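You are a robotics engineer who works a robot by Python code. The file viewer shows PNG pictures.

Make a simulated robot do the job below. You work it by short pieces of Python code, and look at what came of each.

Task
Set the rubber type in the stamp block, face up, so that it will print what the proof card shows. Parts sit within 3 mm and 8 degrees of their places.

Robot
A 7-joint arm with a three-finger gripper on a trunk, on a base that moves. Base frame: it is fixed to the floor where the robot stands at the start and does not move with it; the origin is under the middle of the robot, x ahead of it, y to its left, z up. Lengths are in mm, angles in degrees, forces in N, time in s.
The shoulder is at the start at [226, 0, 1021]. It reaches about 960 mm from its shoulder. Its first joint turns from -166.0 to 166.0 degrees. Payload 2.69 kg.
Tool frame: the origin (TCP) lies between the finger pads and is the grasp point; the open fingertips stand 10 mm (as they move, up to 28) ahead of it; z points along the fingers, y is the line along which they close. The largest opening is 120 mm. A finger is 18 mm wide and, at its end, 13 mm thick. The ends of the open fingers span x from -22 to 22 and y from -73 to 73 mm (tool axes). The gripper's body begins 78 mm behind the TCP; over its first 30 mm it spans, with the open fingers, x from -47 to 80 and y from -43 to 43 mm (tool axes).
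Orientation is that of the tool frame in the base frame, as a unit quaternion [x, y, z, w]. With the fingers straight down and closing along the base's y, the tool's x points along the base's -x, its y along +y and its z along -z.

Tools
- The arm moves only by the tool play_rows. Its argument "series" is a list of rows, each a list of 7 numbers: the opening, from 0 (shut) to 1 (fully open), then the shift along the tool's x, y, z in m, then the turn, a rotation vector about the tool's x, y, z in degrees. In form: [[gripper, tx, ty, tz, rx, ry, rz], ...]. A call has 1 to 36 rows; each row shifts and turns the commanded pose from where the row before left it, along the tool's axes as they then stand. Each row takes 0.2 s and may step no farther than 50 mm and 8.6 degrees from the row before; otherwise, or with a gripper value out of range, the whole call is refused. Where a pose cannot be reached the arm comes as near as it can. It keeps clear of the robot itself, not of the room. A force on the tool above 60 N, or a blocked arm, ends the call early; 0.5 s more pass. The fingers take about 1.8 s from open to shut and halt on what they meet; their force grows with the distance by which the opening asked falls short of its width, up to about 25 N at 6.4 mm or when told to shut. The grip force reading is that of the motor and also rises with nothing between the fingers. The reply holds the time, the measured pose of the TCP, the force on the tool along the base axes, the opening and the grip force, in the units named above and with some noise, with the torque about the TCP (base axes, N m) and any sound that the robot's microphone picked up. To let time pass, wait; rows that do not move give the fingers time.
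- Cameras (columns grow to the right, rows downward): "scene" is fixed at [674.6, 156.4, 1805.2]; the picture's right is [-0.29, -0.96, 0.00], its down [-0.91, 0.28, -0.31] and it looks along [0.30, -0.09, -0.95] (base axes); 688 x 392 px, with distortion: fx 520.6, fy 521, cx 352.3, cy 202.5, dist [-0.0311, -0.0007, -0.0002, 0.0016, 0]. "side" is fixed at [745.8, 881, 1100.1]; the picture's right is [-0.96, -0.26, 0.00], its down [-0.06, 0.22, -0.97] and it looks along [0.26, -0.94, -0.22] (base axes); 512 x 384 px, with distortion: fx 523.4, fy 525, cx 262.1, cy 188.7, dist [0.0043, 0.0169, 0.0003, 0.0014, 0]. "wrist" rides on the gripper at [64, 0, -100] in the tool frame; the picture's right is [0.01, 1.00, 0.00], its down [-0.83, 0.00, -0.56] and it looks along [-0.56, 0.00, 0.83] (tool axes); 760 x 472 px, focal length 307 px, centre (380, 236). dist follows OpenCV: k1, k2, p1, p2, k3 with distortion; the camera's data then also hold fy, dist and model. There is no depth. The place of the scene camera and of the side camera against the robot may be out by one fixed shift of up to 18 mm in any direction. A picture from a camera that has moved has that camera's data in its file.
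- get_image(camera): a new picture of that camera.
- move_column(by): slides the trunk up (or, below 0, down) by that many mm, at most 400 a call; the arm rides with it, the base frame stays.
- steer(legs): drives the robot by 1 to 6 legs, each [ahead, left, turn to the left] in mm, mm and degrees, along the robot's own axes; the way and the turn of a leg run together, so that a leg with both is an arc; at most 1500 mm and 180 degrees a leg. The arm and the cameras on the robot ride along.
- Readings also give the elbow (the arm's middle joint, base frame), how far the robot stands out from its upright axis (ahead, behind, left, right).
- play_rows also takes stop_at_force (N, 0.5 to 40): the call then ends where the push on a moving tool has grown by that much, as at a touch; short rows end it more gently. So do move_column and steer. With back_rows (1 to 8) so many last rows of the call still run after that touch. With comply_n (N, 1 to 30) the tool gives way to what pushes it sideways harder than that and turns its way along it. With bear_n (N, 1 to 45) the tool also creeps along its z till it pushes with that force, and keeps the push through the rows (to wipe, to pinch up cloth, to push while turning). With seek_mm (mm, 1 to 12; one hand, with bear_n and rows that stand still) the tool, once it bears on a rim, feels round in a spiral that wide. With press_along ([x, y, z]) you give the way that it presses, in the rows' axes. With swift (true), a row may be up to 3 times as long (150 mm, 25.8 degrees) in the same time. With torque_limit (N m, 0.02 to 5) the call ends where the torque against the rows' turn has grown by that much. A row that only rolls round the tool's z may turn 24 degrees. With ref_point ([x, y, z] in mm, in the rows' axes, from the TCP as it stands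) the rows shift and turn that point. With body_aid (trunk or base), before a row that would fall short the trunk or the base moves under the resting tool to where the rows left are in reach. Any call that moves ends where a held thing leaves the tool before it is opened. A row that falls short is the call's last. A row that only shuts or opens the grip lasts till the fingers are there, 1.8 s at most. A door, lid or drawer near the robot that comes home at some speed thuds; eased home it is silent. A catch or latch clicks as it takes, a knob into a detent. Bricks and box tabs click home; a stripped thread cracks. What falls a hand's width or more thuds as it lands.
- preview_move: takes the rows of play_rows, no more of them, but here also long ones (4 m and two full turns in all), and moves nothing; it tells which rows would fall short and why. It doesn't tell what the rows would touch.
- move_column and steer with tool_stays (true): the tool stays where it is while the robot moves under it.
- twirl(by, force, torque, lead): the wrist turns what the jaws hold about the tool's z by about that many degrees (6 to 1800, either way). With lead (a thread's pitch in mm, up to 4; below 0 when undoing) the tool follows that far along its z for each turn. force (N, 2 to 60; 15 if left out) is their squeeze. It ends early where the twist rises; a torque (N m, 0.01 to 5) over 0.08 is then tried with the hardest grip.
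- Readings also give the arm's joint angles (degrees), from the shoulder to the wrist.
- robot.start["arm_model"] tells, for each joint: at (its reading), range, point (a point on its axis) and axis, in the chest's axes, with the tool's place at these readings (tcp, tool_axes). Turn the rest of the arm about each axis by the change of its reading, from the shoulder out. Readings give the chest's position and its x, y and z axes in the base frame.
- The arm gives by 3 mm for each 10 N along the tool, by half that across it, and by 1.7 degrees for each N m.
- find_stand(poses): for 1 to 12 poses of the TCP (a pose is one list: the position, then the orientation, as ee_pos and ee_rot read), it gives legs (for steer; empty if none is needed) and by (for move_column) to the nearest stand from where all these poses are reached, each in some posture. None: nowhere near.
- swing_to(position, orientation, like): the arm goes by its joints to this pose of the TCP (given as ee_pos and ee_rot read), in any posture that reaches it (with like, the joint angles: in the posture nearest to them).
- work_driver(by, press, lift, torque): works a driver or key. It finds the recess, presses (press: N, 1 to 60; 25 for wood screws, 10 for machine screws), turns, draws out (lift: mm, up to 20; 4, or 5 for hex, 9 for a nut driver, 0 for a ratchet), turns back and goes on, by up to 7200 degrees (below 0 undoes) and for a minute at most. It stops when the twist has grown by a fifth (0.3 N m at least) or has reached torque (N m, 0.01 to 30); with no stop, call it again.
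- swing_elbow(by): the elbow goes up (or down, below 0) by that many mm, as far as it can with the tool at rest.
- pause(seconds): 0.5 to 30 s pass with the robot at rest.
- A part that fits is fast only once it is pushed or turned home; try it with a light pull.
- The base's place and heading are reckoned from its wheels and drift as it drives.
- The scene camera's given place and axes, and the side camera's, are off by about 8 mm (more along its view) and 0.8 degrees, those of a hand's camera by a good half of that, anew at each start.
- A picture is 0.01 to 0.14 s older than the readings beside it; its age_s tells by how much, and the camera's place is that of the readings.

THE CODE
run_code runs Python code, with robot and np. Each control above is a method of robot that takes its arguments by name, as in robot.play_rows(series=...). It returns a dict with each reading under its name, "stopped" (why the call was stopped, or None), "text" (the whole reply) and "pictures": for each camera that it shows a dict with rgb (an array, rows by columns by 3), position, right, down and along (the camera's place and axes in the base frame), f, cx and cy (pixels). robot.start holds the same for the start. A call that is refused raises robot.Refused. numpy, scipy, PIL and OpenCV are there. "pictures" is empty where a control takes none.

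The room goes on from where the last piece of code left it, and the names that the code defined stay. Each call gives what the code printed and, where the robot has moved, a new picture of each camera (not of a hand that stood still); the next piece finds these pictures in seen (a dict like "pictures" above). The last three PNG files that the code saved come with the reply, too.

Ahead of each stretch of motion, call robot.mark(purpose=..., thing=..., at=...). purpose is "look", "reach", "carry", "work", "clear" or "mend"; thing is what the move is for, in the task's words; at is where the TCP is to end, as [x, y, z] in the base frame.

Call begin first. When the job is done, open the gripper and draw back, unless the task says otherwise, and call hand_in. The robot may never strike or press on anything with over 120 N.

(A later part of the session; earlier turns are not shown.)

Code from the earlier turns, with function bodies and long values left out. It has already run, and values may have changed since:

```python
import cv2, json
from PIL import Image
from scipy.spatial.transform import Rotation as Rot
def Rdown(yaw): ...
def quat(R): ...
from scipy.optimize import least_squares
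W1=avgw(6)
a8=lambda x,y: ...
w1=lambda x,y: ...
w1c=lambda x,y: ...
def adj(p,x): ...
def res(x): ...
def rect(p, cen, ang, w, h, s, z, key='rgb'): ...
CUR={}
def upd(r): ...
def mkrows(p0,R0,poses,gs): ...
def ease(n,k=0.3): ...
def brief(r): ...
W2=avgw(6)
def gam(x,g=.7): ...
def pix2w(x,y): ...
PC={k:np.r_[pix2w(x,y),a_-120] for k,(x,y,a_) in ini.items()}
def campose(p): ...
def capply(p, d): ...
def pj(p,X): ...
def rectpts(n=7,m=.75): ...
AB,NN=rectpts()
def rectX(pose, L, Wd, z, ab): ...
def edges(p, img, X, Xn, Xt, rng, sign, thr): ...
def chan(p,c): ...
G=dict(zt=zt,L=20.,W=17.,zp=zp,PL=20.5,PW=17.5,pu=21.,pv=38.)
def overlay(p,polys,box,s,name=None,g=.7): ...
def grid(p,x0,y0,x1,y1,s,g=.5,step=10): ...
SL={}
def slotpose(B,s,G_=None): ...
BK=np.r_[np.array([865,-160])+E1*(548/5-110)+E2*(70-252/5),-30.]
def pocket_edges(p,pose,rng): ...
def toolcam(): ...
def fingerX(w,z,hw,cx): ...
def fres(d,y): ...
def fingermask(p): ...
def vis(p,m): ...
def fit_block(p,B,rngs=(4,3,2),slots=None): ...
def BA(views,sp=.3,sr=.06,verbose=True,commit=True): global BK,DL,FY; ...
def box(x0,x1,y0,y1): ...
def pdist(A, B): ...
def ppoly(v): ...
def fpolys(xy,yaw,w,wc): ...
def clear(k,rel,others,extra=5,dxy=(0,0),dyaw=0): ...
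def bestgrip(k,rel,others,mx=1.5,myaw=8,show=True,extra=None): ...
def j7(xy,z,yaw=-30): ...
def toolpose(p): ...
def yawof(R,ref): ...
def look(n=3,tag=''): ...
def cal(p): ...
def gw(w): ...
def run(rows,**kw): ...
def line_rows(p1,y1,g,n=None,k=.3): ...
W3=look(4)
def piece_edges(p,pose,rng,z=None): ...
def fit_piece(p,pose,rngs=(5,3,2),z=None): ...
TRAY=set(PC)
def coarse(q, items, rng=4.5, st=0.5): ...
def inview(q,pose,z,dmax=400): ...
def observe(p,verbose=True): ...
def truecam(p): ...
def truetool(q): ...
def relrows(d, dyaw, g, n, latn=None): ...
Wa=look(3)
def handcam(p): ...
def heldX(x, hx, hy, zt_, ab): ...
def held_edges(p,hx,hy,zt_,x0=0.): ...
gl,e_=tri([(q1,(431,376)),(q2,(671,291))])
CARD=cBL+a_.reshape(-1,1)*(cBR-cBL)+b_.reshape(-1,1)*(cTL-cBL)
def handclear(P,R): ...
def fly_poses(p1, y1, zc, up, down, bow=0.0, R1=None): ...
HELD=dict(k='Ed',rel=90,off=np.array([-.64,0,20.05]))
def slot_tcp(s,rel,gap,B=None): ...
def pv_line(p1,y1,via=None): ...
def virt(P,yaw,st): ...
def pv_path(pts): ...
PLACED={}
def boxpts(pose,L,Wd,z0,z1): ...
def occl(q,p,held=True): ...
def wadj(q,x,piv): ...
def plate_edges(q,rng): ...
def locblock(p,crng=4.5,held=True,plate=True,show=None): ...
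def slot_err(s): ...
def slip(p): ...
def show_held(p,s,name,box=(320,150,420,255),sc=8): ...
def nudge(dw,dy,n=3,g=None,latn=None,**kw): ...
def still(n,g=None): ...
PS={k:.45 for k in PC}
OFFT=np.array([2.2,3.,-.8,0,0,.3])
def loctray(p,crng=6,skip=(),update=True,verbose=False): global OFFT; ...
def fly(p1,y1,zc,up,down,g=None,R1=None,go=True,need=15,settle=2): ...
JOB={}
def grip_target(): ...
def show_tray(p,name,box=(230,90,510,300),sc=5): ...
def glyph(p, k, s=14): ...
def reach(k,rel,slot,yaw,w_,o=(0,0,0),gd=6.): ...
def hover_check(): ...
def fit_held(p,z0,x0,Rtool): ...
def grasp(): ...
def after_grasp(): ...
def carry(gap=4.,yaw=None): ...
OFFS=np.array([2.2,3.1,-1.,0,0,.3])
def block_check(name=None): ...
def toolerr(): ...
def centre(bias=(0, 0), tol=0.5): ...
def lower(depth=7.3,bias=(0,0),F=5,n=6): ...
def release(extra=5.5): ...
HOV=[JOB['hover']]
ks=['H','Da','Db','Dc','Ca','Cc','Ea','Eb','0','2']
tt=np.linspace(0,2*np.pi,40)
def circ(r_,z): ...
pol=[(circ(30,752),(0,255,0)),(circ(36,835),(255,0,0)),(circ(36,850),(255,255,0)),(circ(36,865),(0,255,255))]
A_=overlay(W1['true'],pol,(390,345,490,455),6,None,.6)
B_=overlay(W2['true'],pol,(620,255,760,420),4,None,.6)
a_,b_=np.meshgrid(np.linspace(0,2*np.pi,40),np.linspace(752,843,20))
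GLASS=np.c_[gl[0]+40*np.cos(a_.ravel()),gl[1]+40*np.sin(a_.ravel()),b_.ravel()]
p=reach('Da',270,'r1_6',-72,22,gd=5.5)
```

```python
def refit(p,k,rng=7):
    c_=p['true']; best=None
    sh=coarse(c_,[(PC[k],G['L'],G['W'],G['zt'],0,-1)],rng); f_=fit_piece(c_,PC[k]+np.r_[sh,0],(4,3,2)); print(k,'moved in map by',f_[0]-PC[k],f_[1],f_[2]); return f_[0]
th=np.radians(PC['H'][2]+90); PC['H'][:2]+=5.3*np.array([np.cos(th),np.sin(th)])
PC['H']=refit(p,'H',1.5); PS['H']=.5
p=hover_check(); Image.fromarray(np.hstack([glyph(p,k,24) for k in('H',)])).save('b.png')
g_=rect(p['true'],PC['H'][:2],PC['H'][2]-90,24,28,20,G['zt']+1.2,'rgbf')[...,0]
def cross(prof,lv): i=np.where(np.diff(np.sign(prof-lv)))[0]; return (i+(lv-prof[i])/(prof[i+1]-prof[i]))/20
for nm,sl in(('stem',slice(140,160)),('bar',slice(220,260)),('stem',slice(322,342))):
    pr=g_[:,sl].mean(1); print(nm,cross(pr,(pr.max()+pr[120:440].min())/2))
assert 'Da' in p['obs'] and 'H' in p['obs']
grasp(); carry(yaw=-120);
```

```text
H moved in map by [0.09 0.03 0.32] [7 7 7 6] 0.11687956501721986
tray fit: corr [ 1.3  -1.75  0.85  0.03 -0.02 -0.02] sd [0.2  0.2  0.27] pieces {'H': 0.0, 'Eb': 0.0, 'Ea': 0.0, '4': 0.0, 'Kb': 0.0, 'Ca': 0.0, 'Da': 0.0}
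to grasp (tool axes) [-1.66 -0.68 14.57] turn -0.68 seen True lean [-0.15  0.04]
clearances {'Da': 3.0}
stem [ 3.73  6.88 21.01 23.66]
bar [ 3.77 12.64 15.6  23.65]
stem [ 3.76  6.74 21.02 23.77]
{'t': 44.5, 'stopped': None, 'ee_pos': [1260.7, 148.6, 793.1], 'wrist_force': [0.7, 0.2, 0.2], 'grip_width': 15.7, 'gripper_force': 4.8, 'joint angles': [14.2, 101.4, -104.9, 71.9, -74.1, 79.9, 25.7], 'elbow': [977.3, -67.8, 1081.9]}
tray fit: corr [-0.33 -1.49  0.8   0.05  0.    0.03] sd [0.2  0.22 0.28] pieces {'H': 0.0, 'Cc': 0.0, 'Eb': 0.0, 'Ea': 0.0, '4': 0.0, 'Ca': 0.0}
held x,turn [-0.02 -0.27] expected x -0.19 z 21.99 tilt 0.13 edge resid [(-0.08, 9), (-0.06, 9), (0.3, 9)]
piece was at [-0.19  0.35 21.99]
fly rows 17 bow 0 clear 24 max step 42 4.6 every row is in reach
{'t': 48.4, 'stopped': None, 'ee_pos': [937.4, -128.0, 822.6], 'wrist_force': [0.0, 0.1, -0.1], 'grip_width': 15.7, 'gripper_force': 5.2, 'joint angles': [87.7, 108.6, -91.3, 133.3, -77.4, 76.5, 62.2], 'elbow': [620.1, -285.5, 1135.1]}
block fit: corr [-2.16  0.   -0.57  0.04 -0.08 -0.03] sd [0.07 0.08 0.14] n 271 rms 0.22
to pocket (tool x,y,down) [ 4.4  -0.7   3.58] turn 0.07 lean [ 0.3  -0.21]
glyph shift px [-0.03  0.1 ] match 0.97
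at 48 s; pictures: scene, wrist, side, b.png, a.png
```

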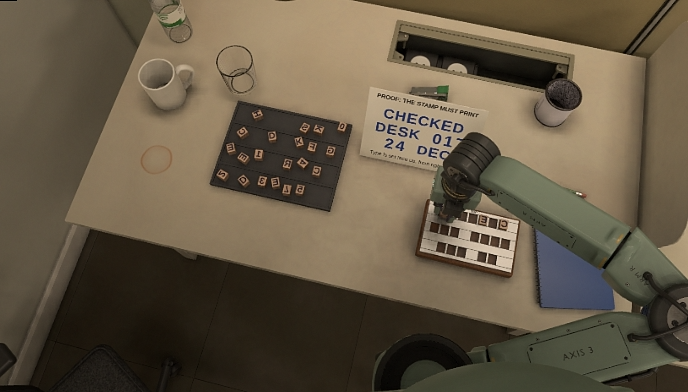

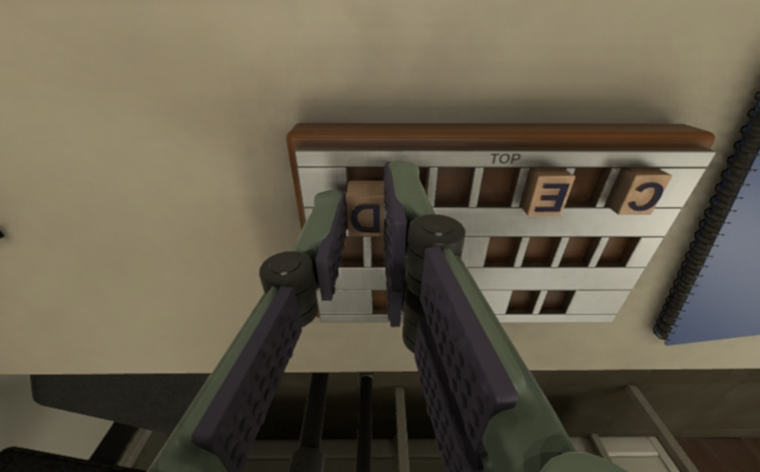

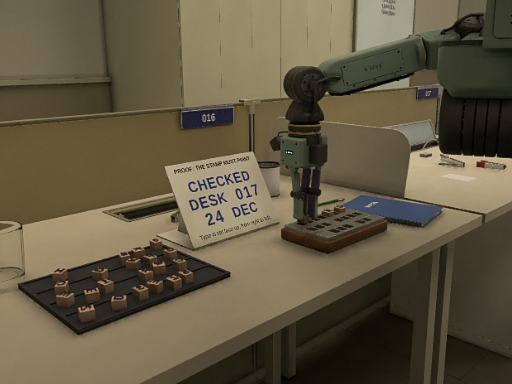

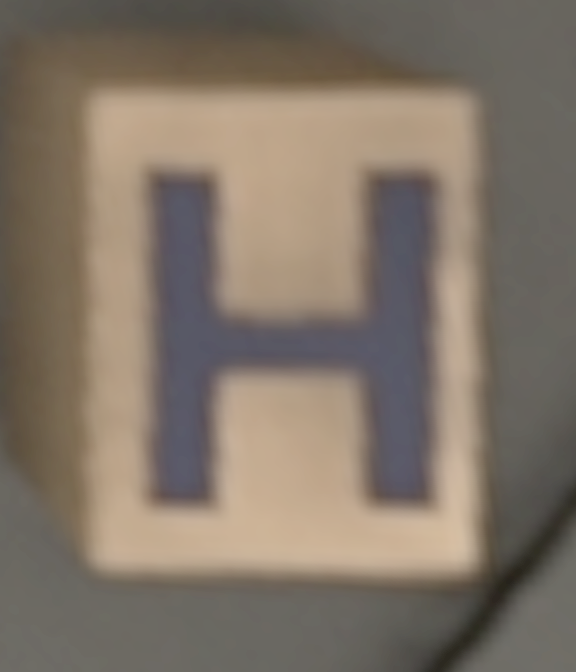

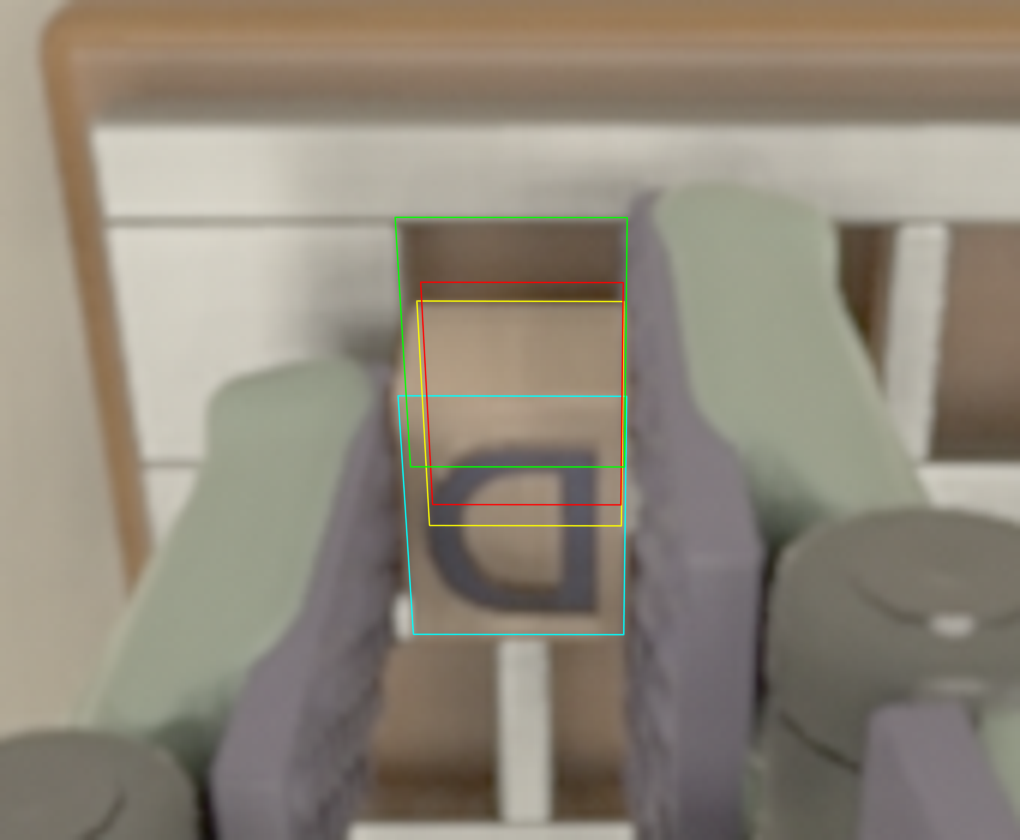

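```python
PC['H'][2]+=180
CHN=dict(R=CUR['R'].copy(),diff=[])
def run(rows,**kw):
    r=robot.play_rows(series=rows,**kw); upd(r); CUR['g']=rows[-1][0]
    for w_ in rows: CHN['R']=CHN['R']@Rot.from_rotvec(np.radians(w_[4:])).as_matrix()
    return r
def note_R():
    CHN['diff'].append(np.degrees(Rot.from_matrix(CUR['R']@CHN['R'].T).as_rotvec()))
_lb,_lt=locblock,loctray
def locblock(*a_,**k_): o=_lb(*a_,**k_); note_R(); return o
def loctray(*a_,**k_): o=_lt(*a_,**k_); note_R(); return o
note_R()
bias=(-.25,0)
if centre(bias):
    dep=lower(6.9,bias)
    if dep>3: release()
print(np.array(CHN['diff']))
```

```text
block fit: corr [-2.72  0.06  0.54  0.1  -0.    0.06] sd [0.07 0.09 0.14] n 248 rms 0.21
to pocket (tool x,y,down) [-0.94 -0.49  2.02] turn 0.09 lean [ 0.29 -0.16]
glyph shift px [-0.05  0.05] match 0.97
block fit: corr [-2.45  0.22  0.3   0.01 -0.07 -0.11] sd [0.07 0.08 0.14] n 254 rms 0.21
to pocket (tool x,y,down) [0.35 0.32 1.08] turn 0.08 lean [ 0.31 -0.16]
glyph shift px [-0.04  0.04] match 0.97
{'t': 51.8, 'stopped': None, 'ee_pos': [942.0, -131.3, 811.1], 'wrist_force': [0.2, -0.7, 1.4], 'grip_width': 15.7, 'gripper_force': 4.0, 'joint angles': [86.7, 107.8, -93.2, 132.7, -79.0, 75.7, 62.4], 'elbow': [624.9, -289.1, 1127.3]}
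block fit: corr [-3.6  -0.38  1.15  0.08 -0.12 -0.07] sd [0.07 0.08 0.13] n 244 rms 0.25
to pocket (tool x,y,down) [ 0.23 -0.01 -7.5 ] turn 0.06 lean [ 0.34 -0.18]
glyph shift px [0.   0.03] match 0.97
released 22.1 [0.5, 0.3, 0.5] None
block fit: corr [-3.56 -0.47  1.14  0.12 -0.11 -0.1 ] sd [0.07 0.08 0.14] n 236 rms 0.24
to pocket (tool x,y,down) [ 0.24  0.01 -7.5 ] turn 0.08 lean [ 0.32 -0.14]
glyph shift px [ 0.16 -0.22] match 0.97
[[ 0.    0.    0.  ]
 [ 0.05  0.01 -0.02]
 [ 0.05 -0.01 -0.01]
 [ 0.03 -0.03  0.01]
 [ 0.07 -0.02 -0.01]]
at 52 s; pictures: scene, wrist, side, b.png, c.png
```

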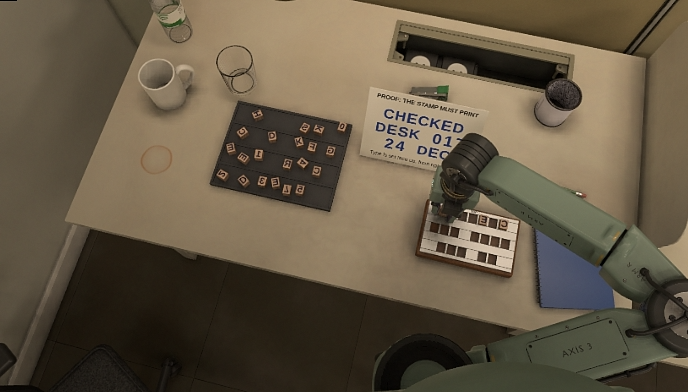

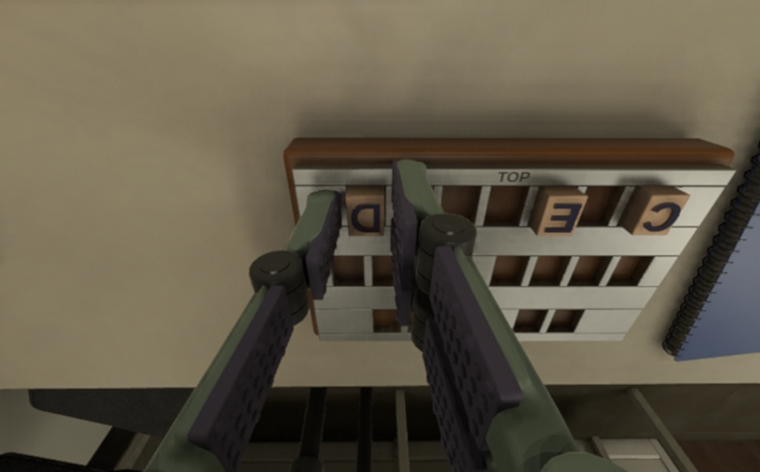

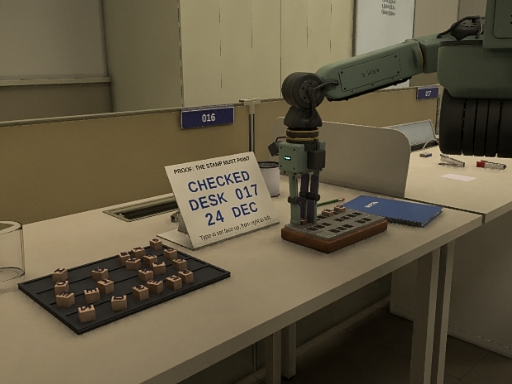

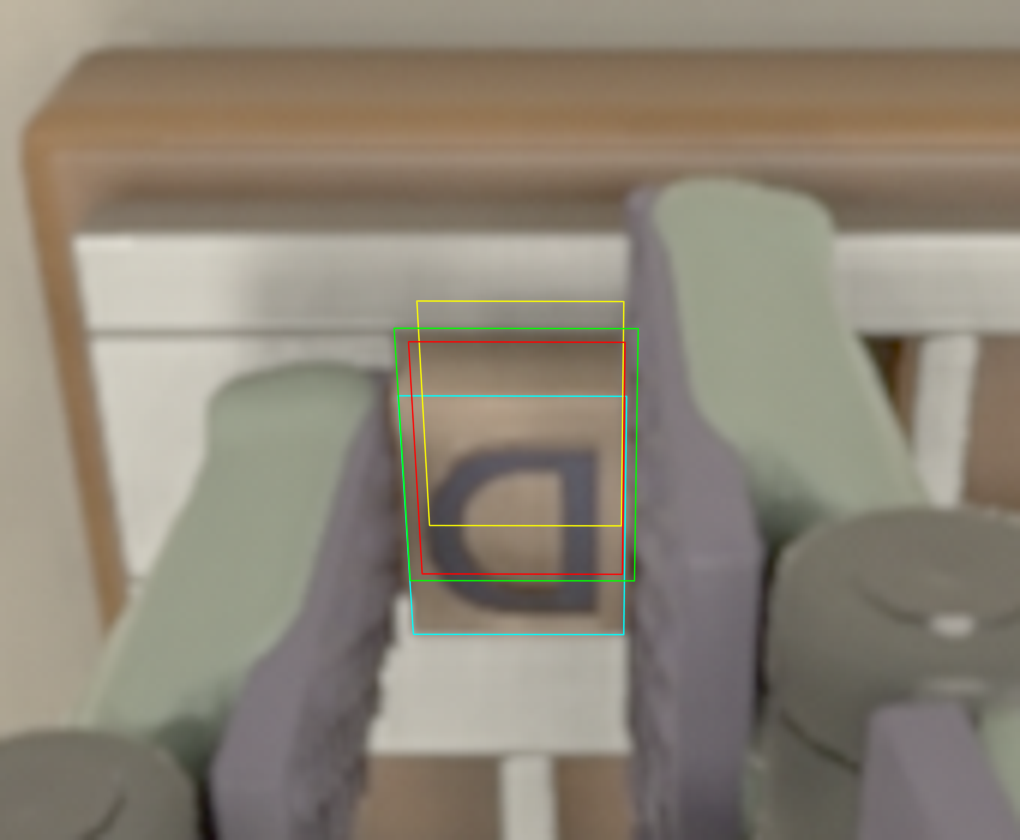

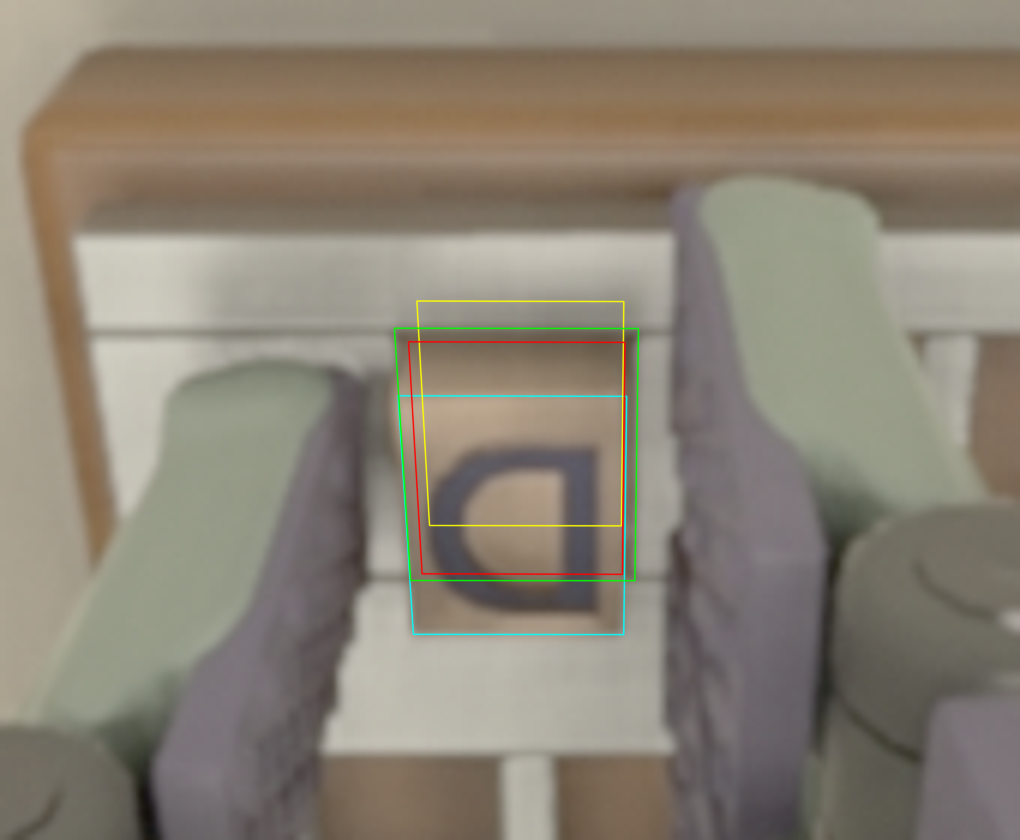

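```python
p=reach('H',180,'r1_1',-82,26,gd=5.)
```

```text
fly rows 19 bow 0 clear 35 max step 40 3.4 every row is in reach
{'t': 56.7, 'stopped': None, 'ee_pos': [1281.9, 188.0, 807.6], 'wrist_force': [0.0, 0.1, -0.2], 'grip_width': 26.8, 'gripper_force': 0.1, 'joint angles': [7.2, 98.4, -100.0, 62.5, -77.7, 85.3, 32.6], 'elbow': [994.0, -30.3, 1064.8]}
tray fit: corr [ 0.42 -0.05  0.37 -0.01 -0.    0.02] sd [0.43 0.3  0.5 ] pieces {'H': 0.1, 'R': 0.0, 'Db': 0.1}
to grasp (tool axes) [-1.05 -0.69 14.42] turn -0.03 seen True lean [-0.2   0.06]
clearances {'H': 3.4}
at 57 s; pictures: scene, wrist, side, a.png
```

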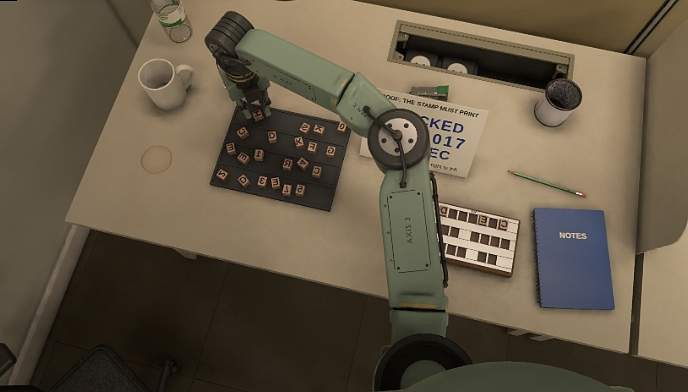

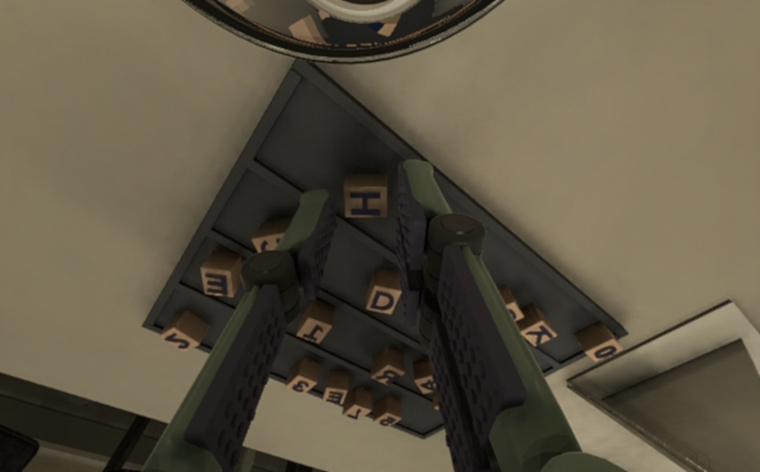

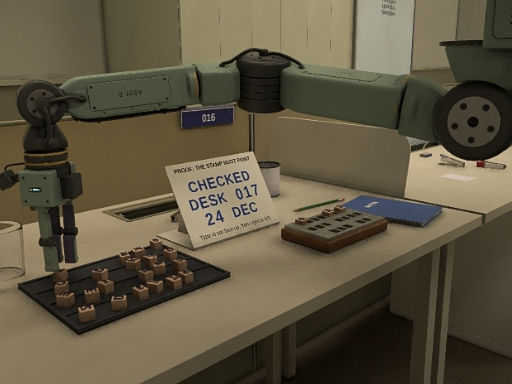

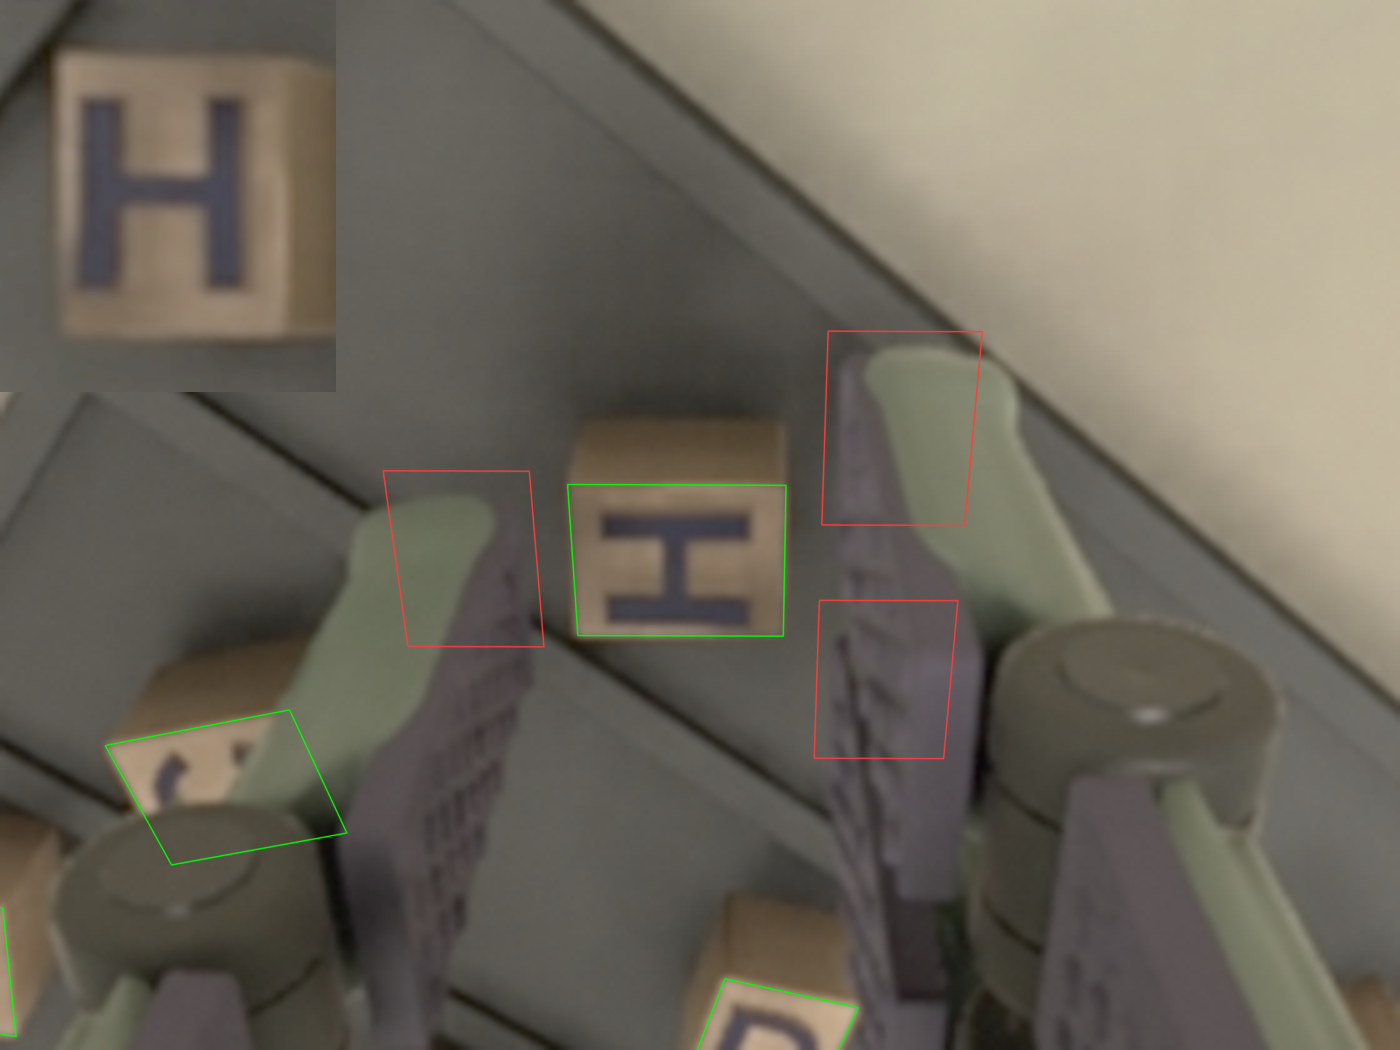

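```python
TR=np.array([1174.6,162.3,-29.8,209.,268.,757.,751.])  # x,y,azimuth,L,W,top,bottom
ABT,NNT=rectpts(24,.94)
def trayX(T,c_,ab=ABT):
    th=np.radians(T[2]); rel=np.array([[np.cos(th),np.sin(th)],[-np.sin(th),np.cos(th)]])@(c_['position'][:2]-T[:2])
    outside=(NNT@rel)>np.abs(NNT)@np.array([T[3],T[4]])/2
    X=rectX(T,T[3],T[4],0,ab); X[:,2]=np.where(outside,T[6],T[5]); return X
def tray_edges(c_,T,rng):
    sc_=np.array([2/T[3],2/T[4]]); X=trayX(T,c_); dep=(X-c_['position'])@c_['along']; Xs=np.where(dep[:,None]>25,X,c_['position']+100*c_['along']+[0,0,0])
    m,n,ok,inn,out,off=edges(c_,chan(c_,1),Xs,Xs+trayX(T,c_,ABT+NNT*sc_)-X,Xs+trayX(T,c_,ABT+NNT[:,::-1]*sc_)-X,rng,1,5)
    fm=c_['fm'].copy()
    for k in TRAY:
        Bx=boxpts(PC[k],24,20,G['zt']-16,G['zt']+2)
        if ((Bx-c_['position'])@c_['along']).min()>30: cv2.fillConvexPoly(fm,cv2.convexHull(np.clip(pj(c_,Bx),-2e3,2e3).astype(np.int32)),1)
    u=np.clip(np.round(m).astype(int),0,[759,471])
    return m,n,ok&(dep>25)&(fm[u[:,1],u[:,0]]==0)&(out>1.6*inn)&(np.linalg.norm(X-c_['position'],axis=1)<330)
Wa['true']=truecam(Wa); TV=[W2,W3,Wa]+HOV
for rng in(7,4,2.5):
    obs=[tray_edges(v['true'],TR,rng) for v in TV]
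    def f(T,parts=False):
        o=[]
        for v,(m,n,ok) in zip(TV,obs): c_=v['true']; o.append(np.sum((pj(c_,trayX(T,c_)[ok])-m[ok])*n[ok],1)-G['bias'])
        return o if parts else np.concatenate(o)
    TR=least_squares(f,TR,loss='soft_l1',f_scale=.4).x; print(TR,[(len(o),round(float(np.sqrt(np.mean(o**2))),2)) for o in f(TR,True)])
def loctray(p,crng=6,skip=(),update=True,verbose=False):
    q=wadj(cal(p),OFFT,np.r_[BK[:2],800.]); P0=truetool(q)[0]; q['fm']=fingermask(p); chan(q,0); chan(q,1)
    ks=[k for k in TRAY if k not in skip and inview(q,PC[k],G['zt'],260)]
    sh=coarse(q,[(PC[k],G['L'],G['W'],G['zt'],0,-1) for k in ks]+[(TR[:3],TR[3],TR[4],TR[5],1,1)],crng); x=np.r_[-sh,0,0,0,0]; est={k:PC[k].copy() for k in ks}
    for rngs in((5,3,2),(3,2),(2.5,2)):
        c_=wadj(q,x,P0); ob={}; tm,tn,tok=tray_edges(c_,TR,rngs[0])
        for k in ks:
            f_=fit_piece(c_,est[k],rngs)
            if f_[3] is not None and (f_[1]>=3).sum()>=3 and f_[2]<.6 and np.linalg.norm(f_[0][:2]-PC[k][:2])<3.5: ob[k]=f_[3]; est[k]=f_[0]
            else: est[k]=PC[k].copy()
        kk=list(ob); rb=lambda e:np.sign(e)*np.sqrt(2*(np.sqrt(1+e*e)-1))
        def f(y):
            c2=wadj(q,y[:6],P0); o=[y[:2]/5,[y[2]/1.],y[3:5]/.15,[y[5]/.3]]
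            for i,k in enumerate(kk):
                v=y[6+3*i:9+3*i]; m,n,ok=ob[k]; e=(np.sum((pj(c2,rectX(v,G['L'],G['W'],G['zt'],AB))-m)*n,1)+G['bias'])[ok]/.4
                o+=[rb(e)*.6,(v-PC[k])/PS[k]/[1,1,4]]
            o.append(.5*rb((np.sum((pj(c2,trayX(TR,c2)[tok])-tm[tok])*tn[tok],1)-G['bias'])/.4))
            return np.concatenate(o)
        s_=least_squares(f,np.concatenate([x]+[est[k] for k in kk])); x=s_.x[:6]
        for i,k in enumerate(kk): est[k]=s_.x[6+3*i:9+3*i]
    sd=np.sqrt(np.diag(np.linalg.inv(s_.jac.T@s_.jac))); c_=wadj(q,x,P0); p['true']=c_; p['obs']=ob; p['bobs']={}
    print('tray fit: corr',x,'sd',sd[:3],'rim',tok.sum(),'%.2f'%(np.sqrt(np.mean(s_.fun[-max(1,tok.sum()):]**2))*.8),'pieces',{k:round(float(np.linalg.norm((est[k]-PC[k])[:2])),1) for k in kk})
    if update:
        for k in kk: PC[k]=est[k].copy(); PS[k]=max(.2,1/np.sqrt(1/PS[k]**2+1/.4**2))
    P,R=truetool(c_); CUR['p'],CUR['R']=P,R; CUR['yaw']=yawof(R,CUR['yaw_cmd']); note_R(); return c_,P,R
p=hover_check(); print(np.array(CHN['diff'])[-3:])
```

```text
[1174.59  162.2   -29.5   211.53  266.49  757.6   747.93] [(27, 1.25), (27, 0.2), (22, 0.22), (31, 2.2), (39, 1.24)]
[1174.6   162.18  -29.5   211.67  266.56  757.48  748.43] [(26, 1.13), (27, 0.2), (22, 0.2), (24, 0.4), (38, 0.22)]
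[1174.61  162.18  -29.5   211.66  266.55  757.49  748.58] [(25, 0.63), (27, 0.2), (22, 0.21), (28, 0.35), (38, 0.21)]
tray fit: corr [ 0.46 -0.15  0.39 -0.03 -0.01 -0.08] sd [0.15 0.19 0.29] rim 27 0.07 pieces {'H': 0.1, 'R': 0.1, 'Db': 0.0}
to grasp (tool axes) [-1.07 -0.68 14.44] turn 0.05 seen True lean [-0.19  0.04]
clearances {'H': 3.4}
[[ 0.07 -0.02 -0.01]
 [ 0.14  0.18  0.15]
 [ 0.11  0.17  0.05]]
at 57 s; pictures: a.png
```

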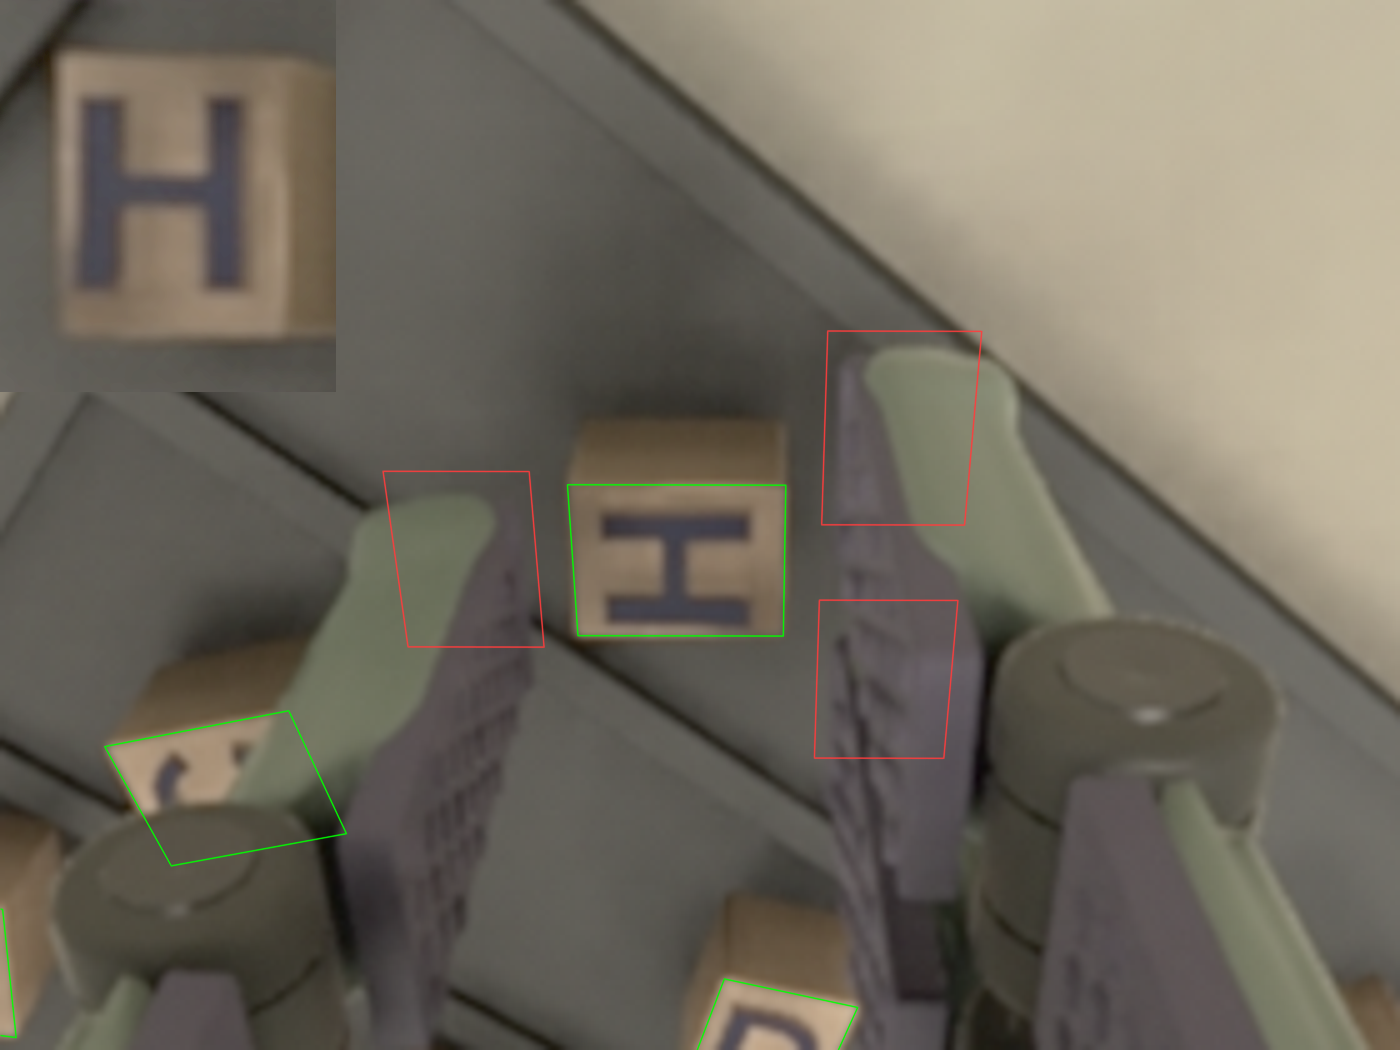

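```python
grasp(); p=carry(gap=11,yaw=-210); print(np.array(CHN['diff'])[-3:])
```

```text
{'t': 59.0, 'stopped': None, 'ee_pos': [1281.3, 189.4, 792.8], 'wrist_force': [0.0, -0.9, 0.2], 'grip_width': 20.3, 'gripper_force': 7.5, 'joint angles': [7.0, 97.3, -100.6, 62.3, -78.3, 84.2, 32.6], 'elbow': [993.7, -27.5, 1056.9]}
tray fit: corr [ 0.7  -1.29 -0.11 -0.02 -0.   -0.03] sd [0.14 0.2  0.3 ] rim 28 0.09 pieces {'R': 0.1, 'Db': 0.0}
held x,turn [-2.26 -0.33] expected x -2.02 z 22.80 tilt 0.15 edge resid [(-0.11, 9), (-0.13, 9), (-0.66, 9)]
piece was at [-2.02 -0.23 22.8 ]
fly rows 24 bow 0 clear 29 max step 36 8.3 every row is in reach
{'t': 64.3, 'stopped': None, 'ee_pos': [885.5, -222.2, 830.5], 'wrist_force': [-0.3, -0.8, 0.7], 'grip_width': 20.3, 'gripper_force': 7.0, 'joint angles': [102.4, 107.8, -91.1, 128.9, -76.6, 78.2, 133.3], 'elbow': [533.3, -267.2, 1131.7]}
block fit: corr [-0.55  1.87  0.61 -0.02 -0.01 -0.07] sd [0.11 0.1  0.16] n 207 rms 0.31
to pocket (tool x,y,down) [-0.42 -2.52 10.44] turn 0.12 lean [-0.3 -0.1]
glyph shift px [0.04 0.22] match 0.97
[[ 0.11  0.17  0.05]
 [ 0.15  0.15 -0.02]
 [ 0.04  0.44 -0.14]]
at 64 s; pictures: scene, wrist, side, a.png
```

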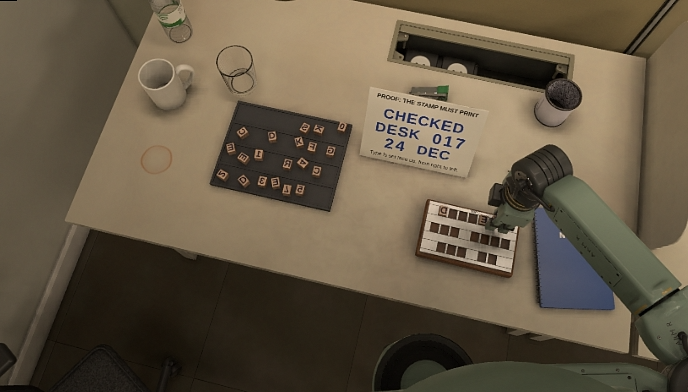

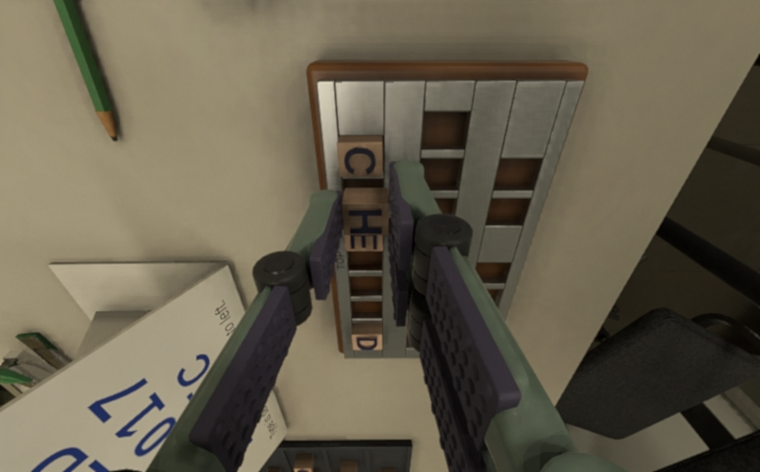

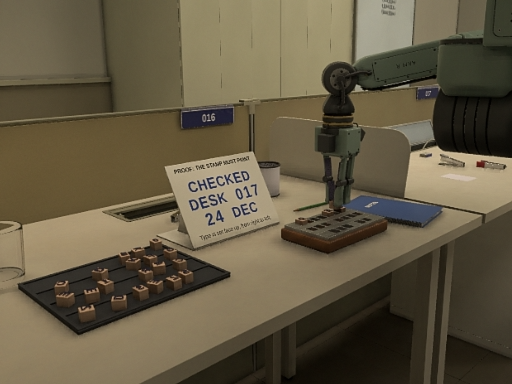

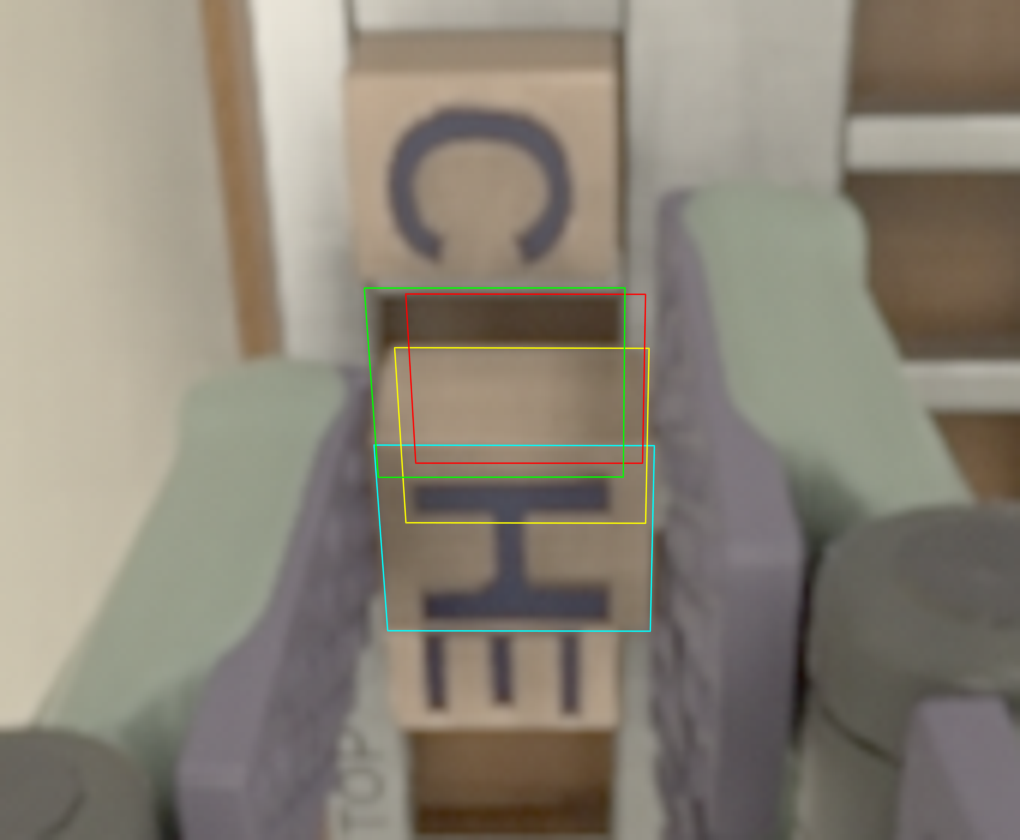

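```python
def centre(bias=(0,0),tol=.5):
    for gap in(1.6,1.1,1.1,1.1):
        e=toolerr(); e[:2]+=bias
        if e[2]<2.6 and np.abs(e[:2]).max()<tol and abs(JOB['dy'])<.8: return True
        dy=JOB['dy'] if abs(JOB['dy'])>.3 else 0.; mv=np.r_[e[:2]*np.where(np.abs(e[:2])>1.5,.9,.8),e[2]-min(gap,max(e[2],1.0))]
        n=2 if mv[2]<5 else 3
        r=run(relrows(CUR['R'].T@Rdown(CUR['yaw'])@mv,dy,CUR['g'],n,2)+still(2)); CUR['yaw_cmd']+=dy; assert not r['stopped']
        print('asked',mv); block_check()
    e=toolerr(); e[:2]+=bias; return np.abs(e[:2]).max()<tol+.15
bias=(0,.2)
if centre(bias,.4): dep=lower(7.1,bias); print(dep)
```

```text
asked [-0.34 -2.09  8.84]
block fit: corr [-1.08  2.12  0.31 -0.08  0.07 -0.09] sd [0.09 0.09 0.16] n 195 rms 0.35
to pocket (tool x,y,down) [0.12 0.12 2.71] turn 0.11 lean [-0.23 -0.07]
glyph shift px [0.02 0.25] match 0.97
asked [0.1  0.26 1.61]
block fit: corr [-1.64  2.41  0.02  0.02  0.04 -0.05] sd [0.09 0.08 0.15] n 196 rms 0.46
to pocket (tool x,y,down) [0.07 0.   1.15] turn 0.13 lean [-0.18 -0.06]
glyph shift px [0.06 0.25] match 0.97
{'t': 67.9, 'stopped': None, 'ee_pos': [887.8, -223.6, 811.8], 'wrist_force': [-0.3, 1.1, 0.2], 'grip_width': 20.0, 'gripper_force': 7.1, 'joint angles': [101.4, 106.8, -93.8, 128.9, -79.0, 76.9, 134.0], 'elbow': [539.4, -273.2, 1125.1]}
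block fit: corr [-1.58  1.77  0.38 -0.03  0.1  -0.09] sd [0.08 0.07 0.14] n 191 rms 0.35
to pocket (tool x,y,down) [ 0.24 -0.06 -7.09] turn 0.07 lean [-0.27 -0.2 ]
glyph shift px [-0.09  0.42] match 0.96
7.094144833239511
at 68 s; pictures: scene, wrist, side, b.png
```

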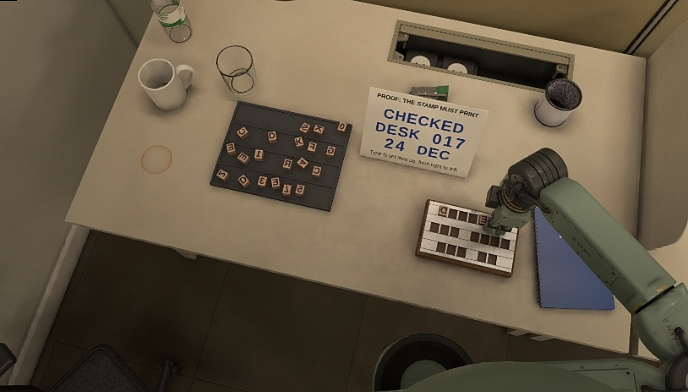

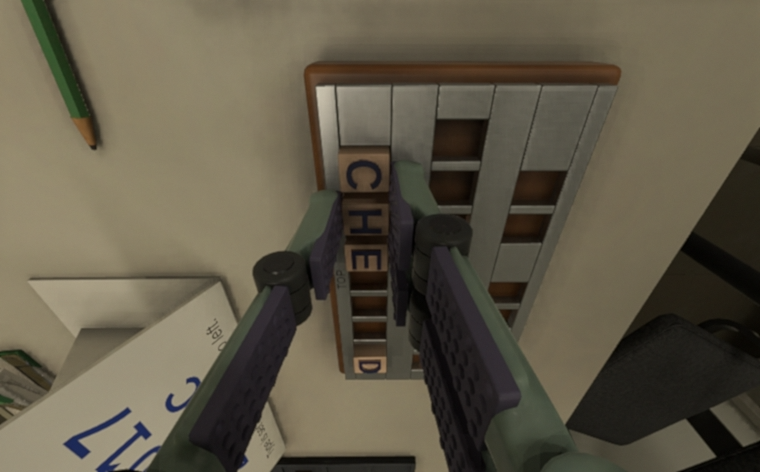

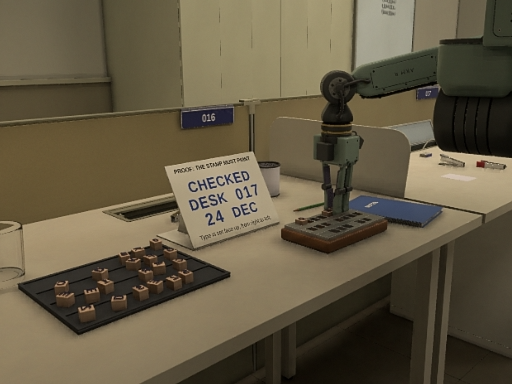

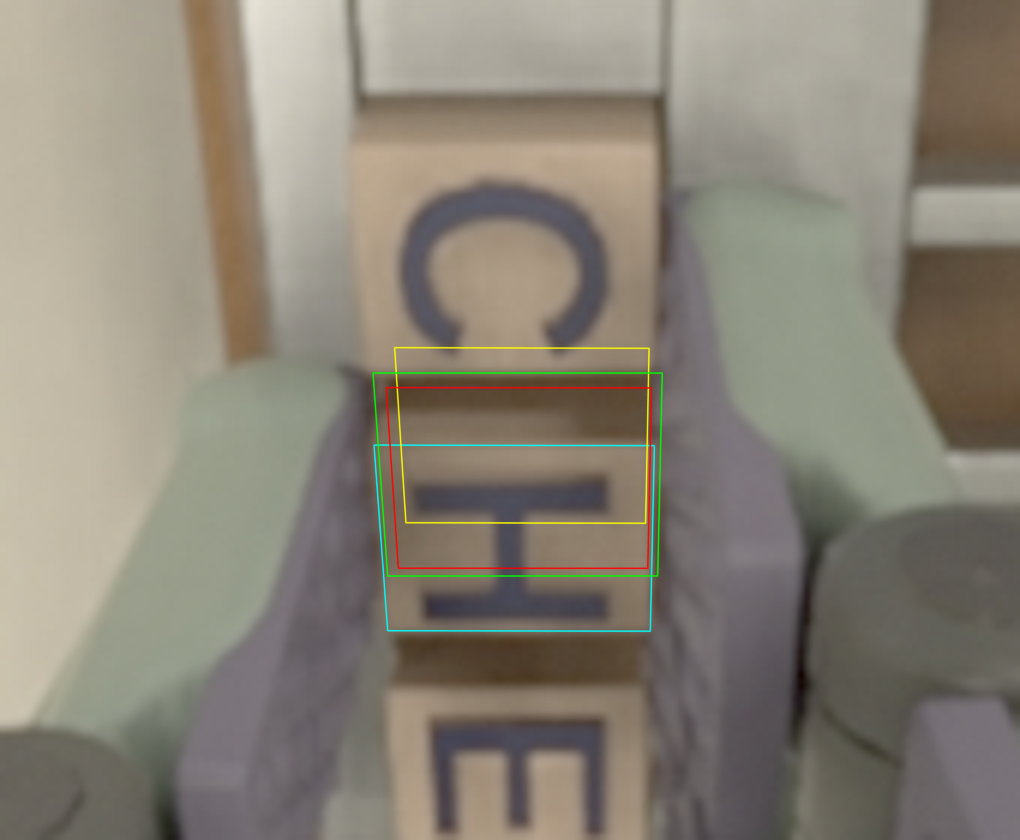

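```python
LAND=dict(block=np.array([2.,-.8,-.3]),tray=np.array([-1.,.3,.5]))
def reach(k,rel,slot,yaw,w_,o=(0,0,0),gd=5.7,R1=None,hov=8.):
    JOB.clear(); JOB.update(k=k,rel=rel,slot=slot,yaw=yaw,w=w_,o=np.array(o,float),gd=gd); assert SL[slot][2]==k[0] and slot not in PLACED
    t_,yw=grip_target(); assert abs(yw-yaw)<15,(yw,yaw)
    robot.mark(purpose="reach",thing="rubber type "+k[0],at=[float(v) for v in t_])
    fly(t_+[0,0,gd+hov]+LAND['tray'],yw,845,14,10,g=gw(w_),settle=3); return hover_check()
def carry(gap=4.,yaw=None):
    s=JOB['slot']; t_,yw=slot_tcp(s,HELD['rel'],gap)
    if yaw is not None: assert abs((yw-yaw+180)%360-180)<3; yw=yaw+(yw-yaw+180)%360-180
    robot.mark(purpose="carry",thing="rubber type "+HELD['k'][0],at=[float(t_[0]),float(t_[1]),float(t_[2]-gap-7.5)])
    fly(t_+LAND['block'],yw,850,22,max(6,17-gap),settle=3); return block_check('a.png')
release(4.5)
p=reach('Ka',270,'r1_4',-36,22); HOV.append(p)
Image.fromarray(np.hstack([glyph(p,k,20) for k in('S','0')])).save('b.png')
```

```text
released 24.7 [-0.7, -0.7, -0.2] None
block fit: corr [-1.58  1.78  0.34 -0.03  0.11 -0.08] sd [0.08 0.07 0.14] n 198 rms 0.34
to pocket (tool x,y,down) [ 0.26 -0.05 -7.13] turn 0.07 lean [-0.27 -0.19]
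glyph shift px [ 0.25 -0.68] match 0.96
fly rows 28 bow 30 clear 15 max step 22 8.1 every row is in reach
{'t': 74.8, 'stopped': None, 'ee_pos': [1202.0, 63.5, 808.0], 'wrist_force': [-0.6, -0.3, -0.3], 'grip_width': 22.8, 'gripper_force': 0.1, 'joint angles': [32.3, 95.8, -92.3, 89.9, -84.1, 87.5, -8.8], 'elbow': [923.2, -167.3, 1058.1]}
tray fit: corr [-2.06 -2.01 -0.91  0.07 -0.   -0.01] sd [0.15 0.16 0.21] rim 22 0.16 pieces {'5': 0.0, 'Cc': 0.1, 'Ka': 0.1, 'R': 0.0, '4': 0.1, 'Kb': 0.1, 'F': 0.0, 'S': 0.1}
to grasp (tool axes) [ 1.74  0.08 16.92] turn -0.40 seen True lean [0.15 0.31]
clearances {'Ka': 3.4}
at 75 s; pictures: scene, wrist, side, c.png, a.png, b.png
```

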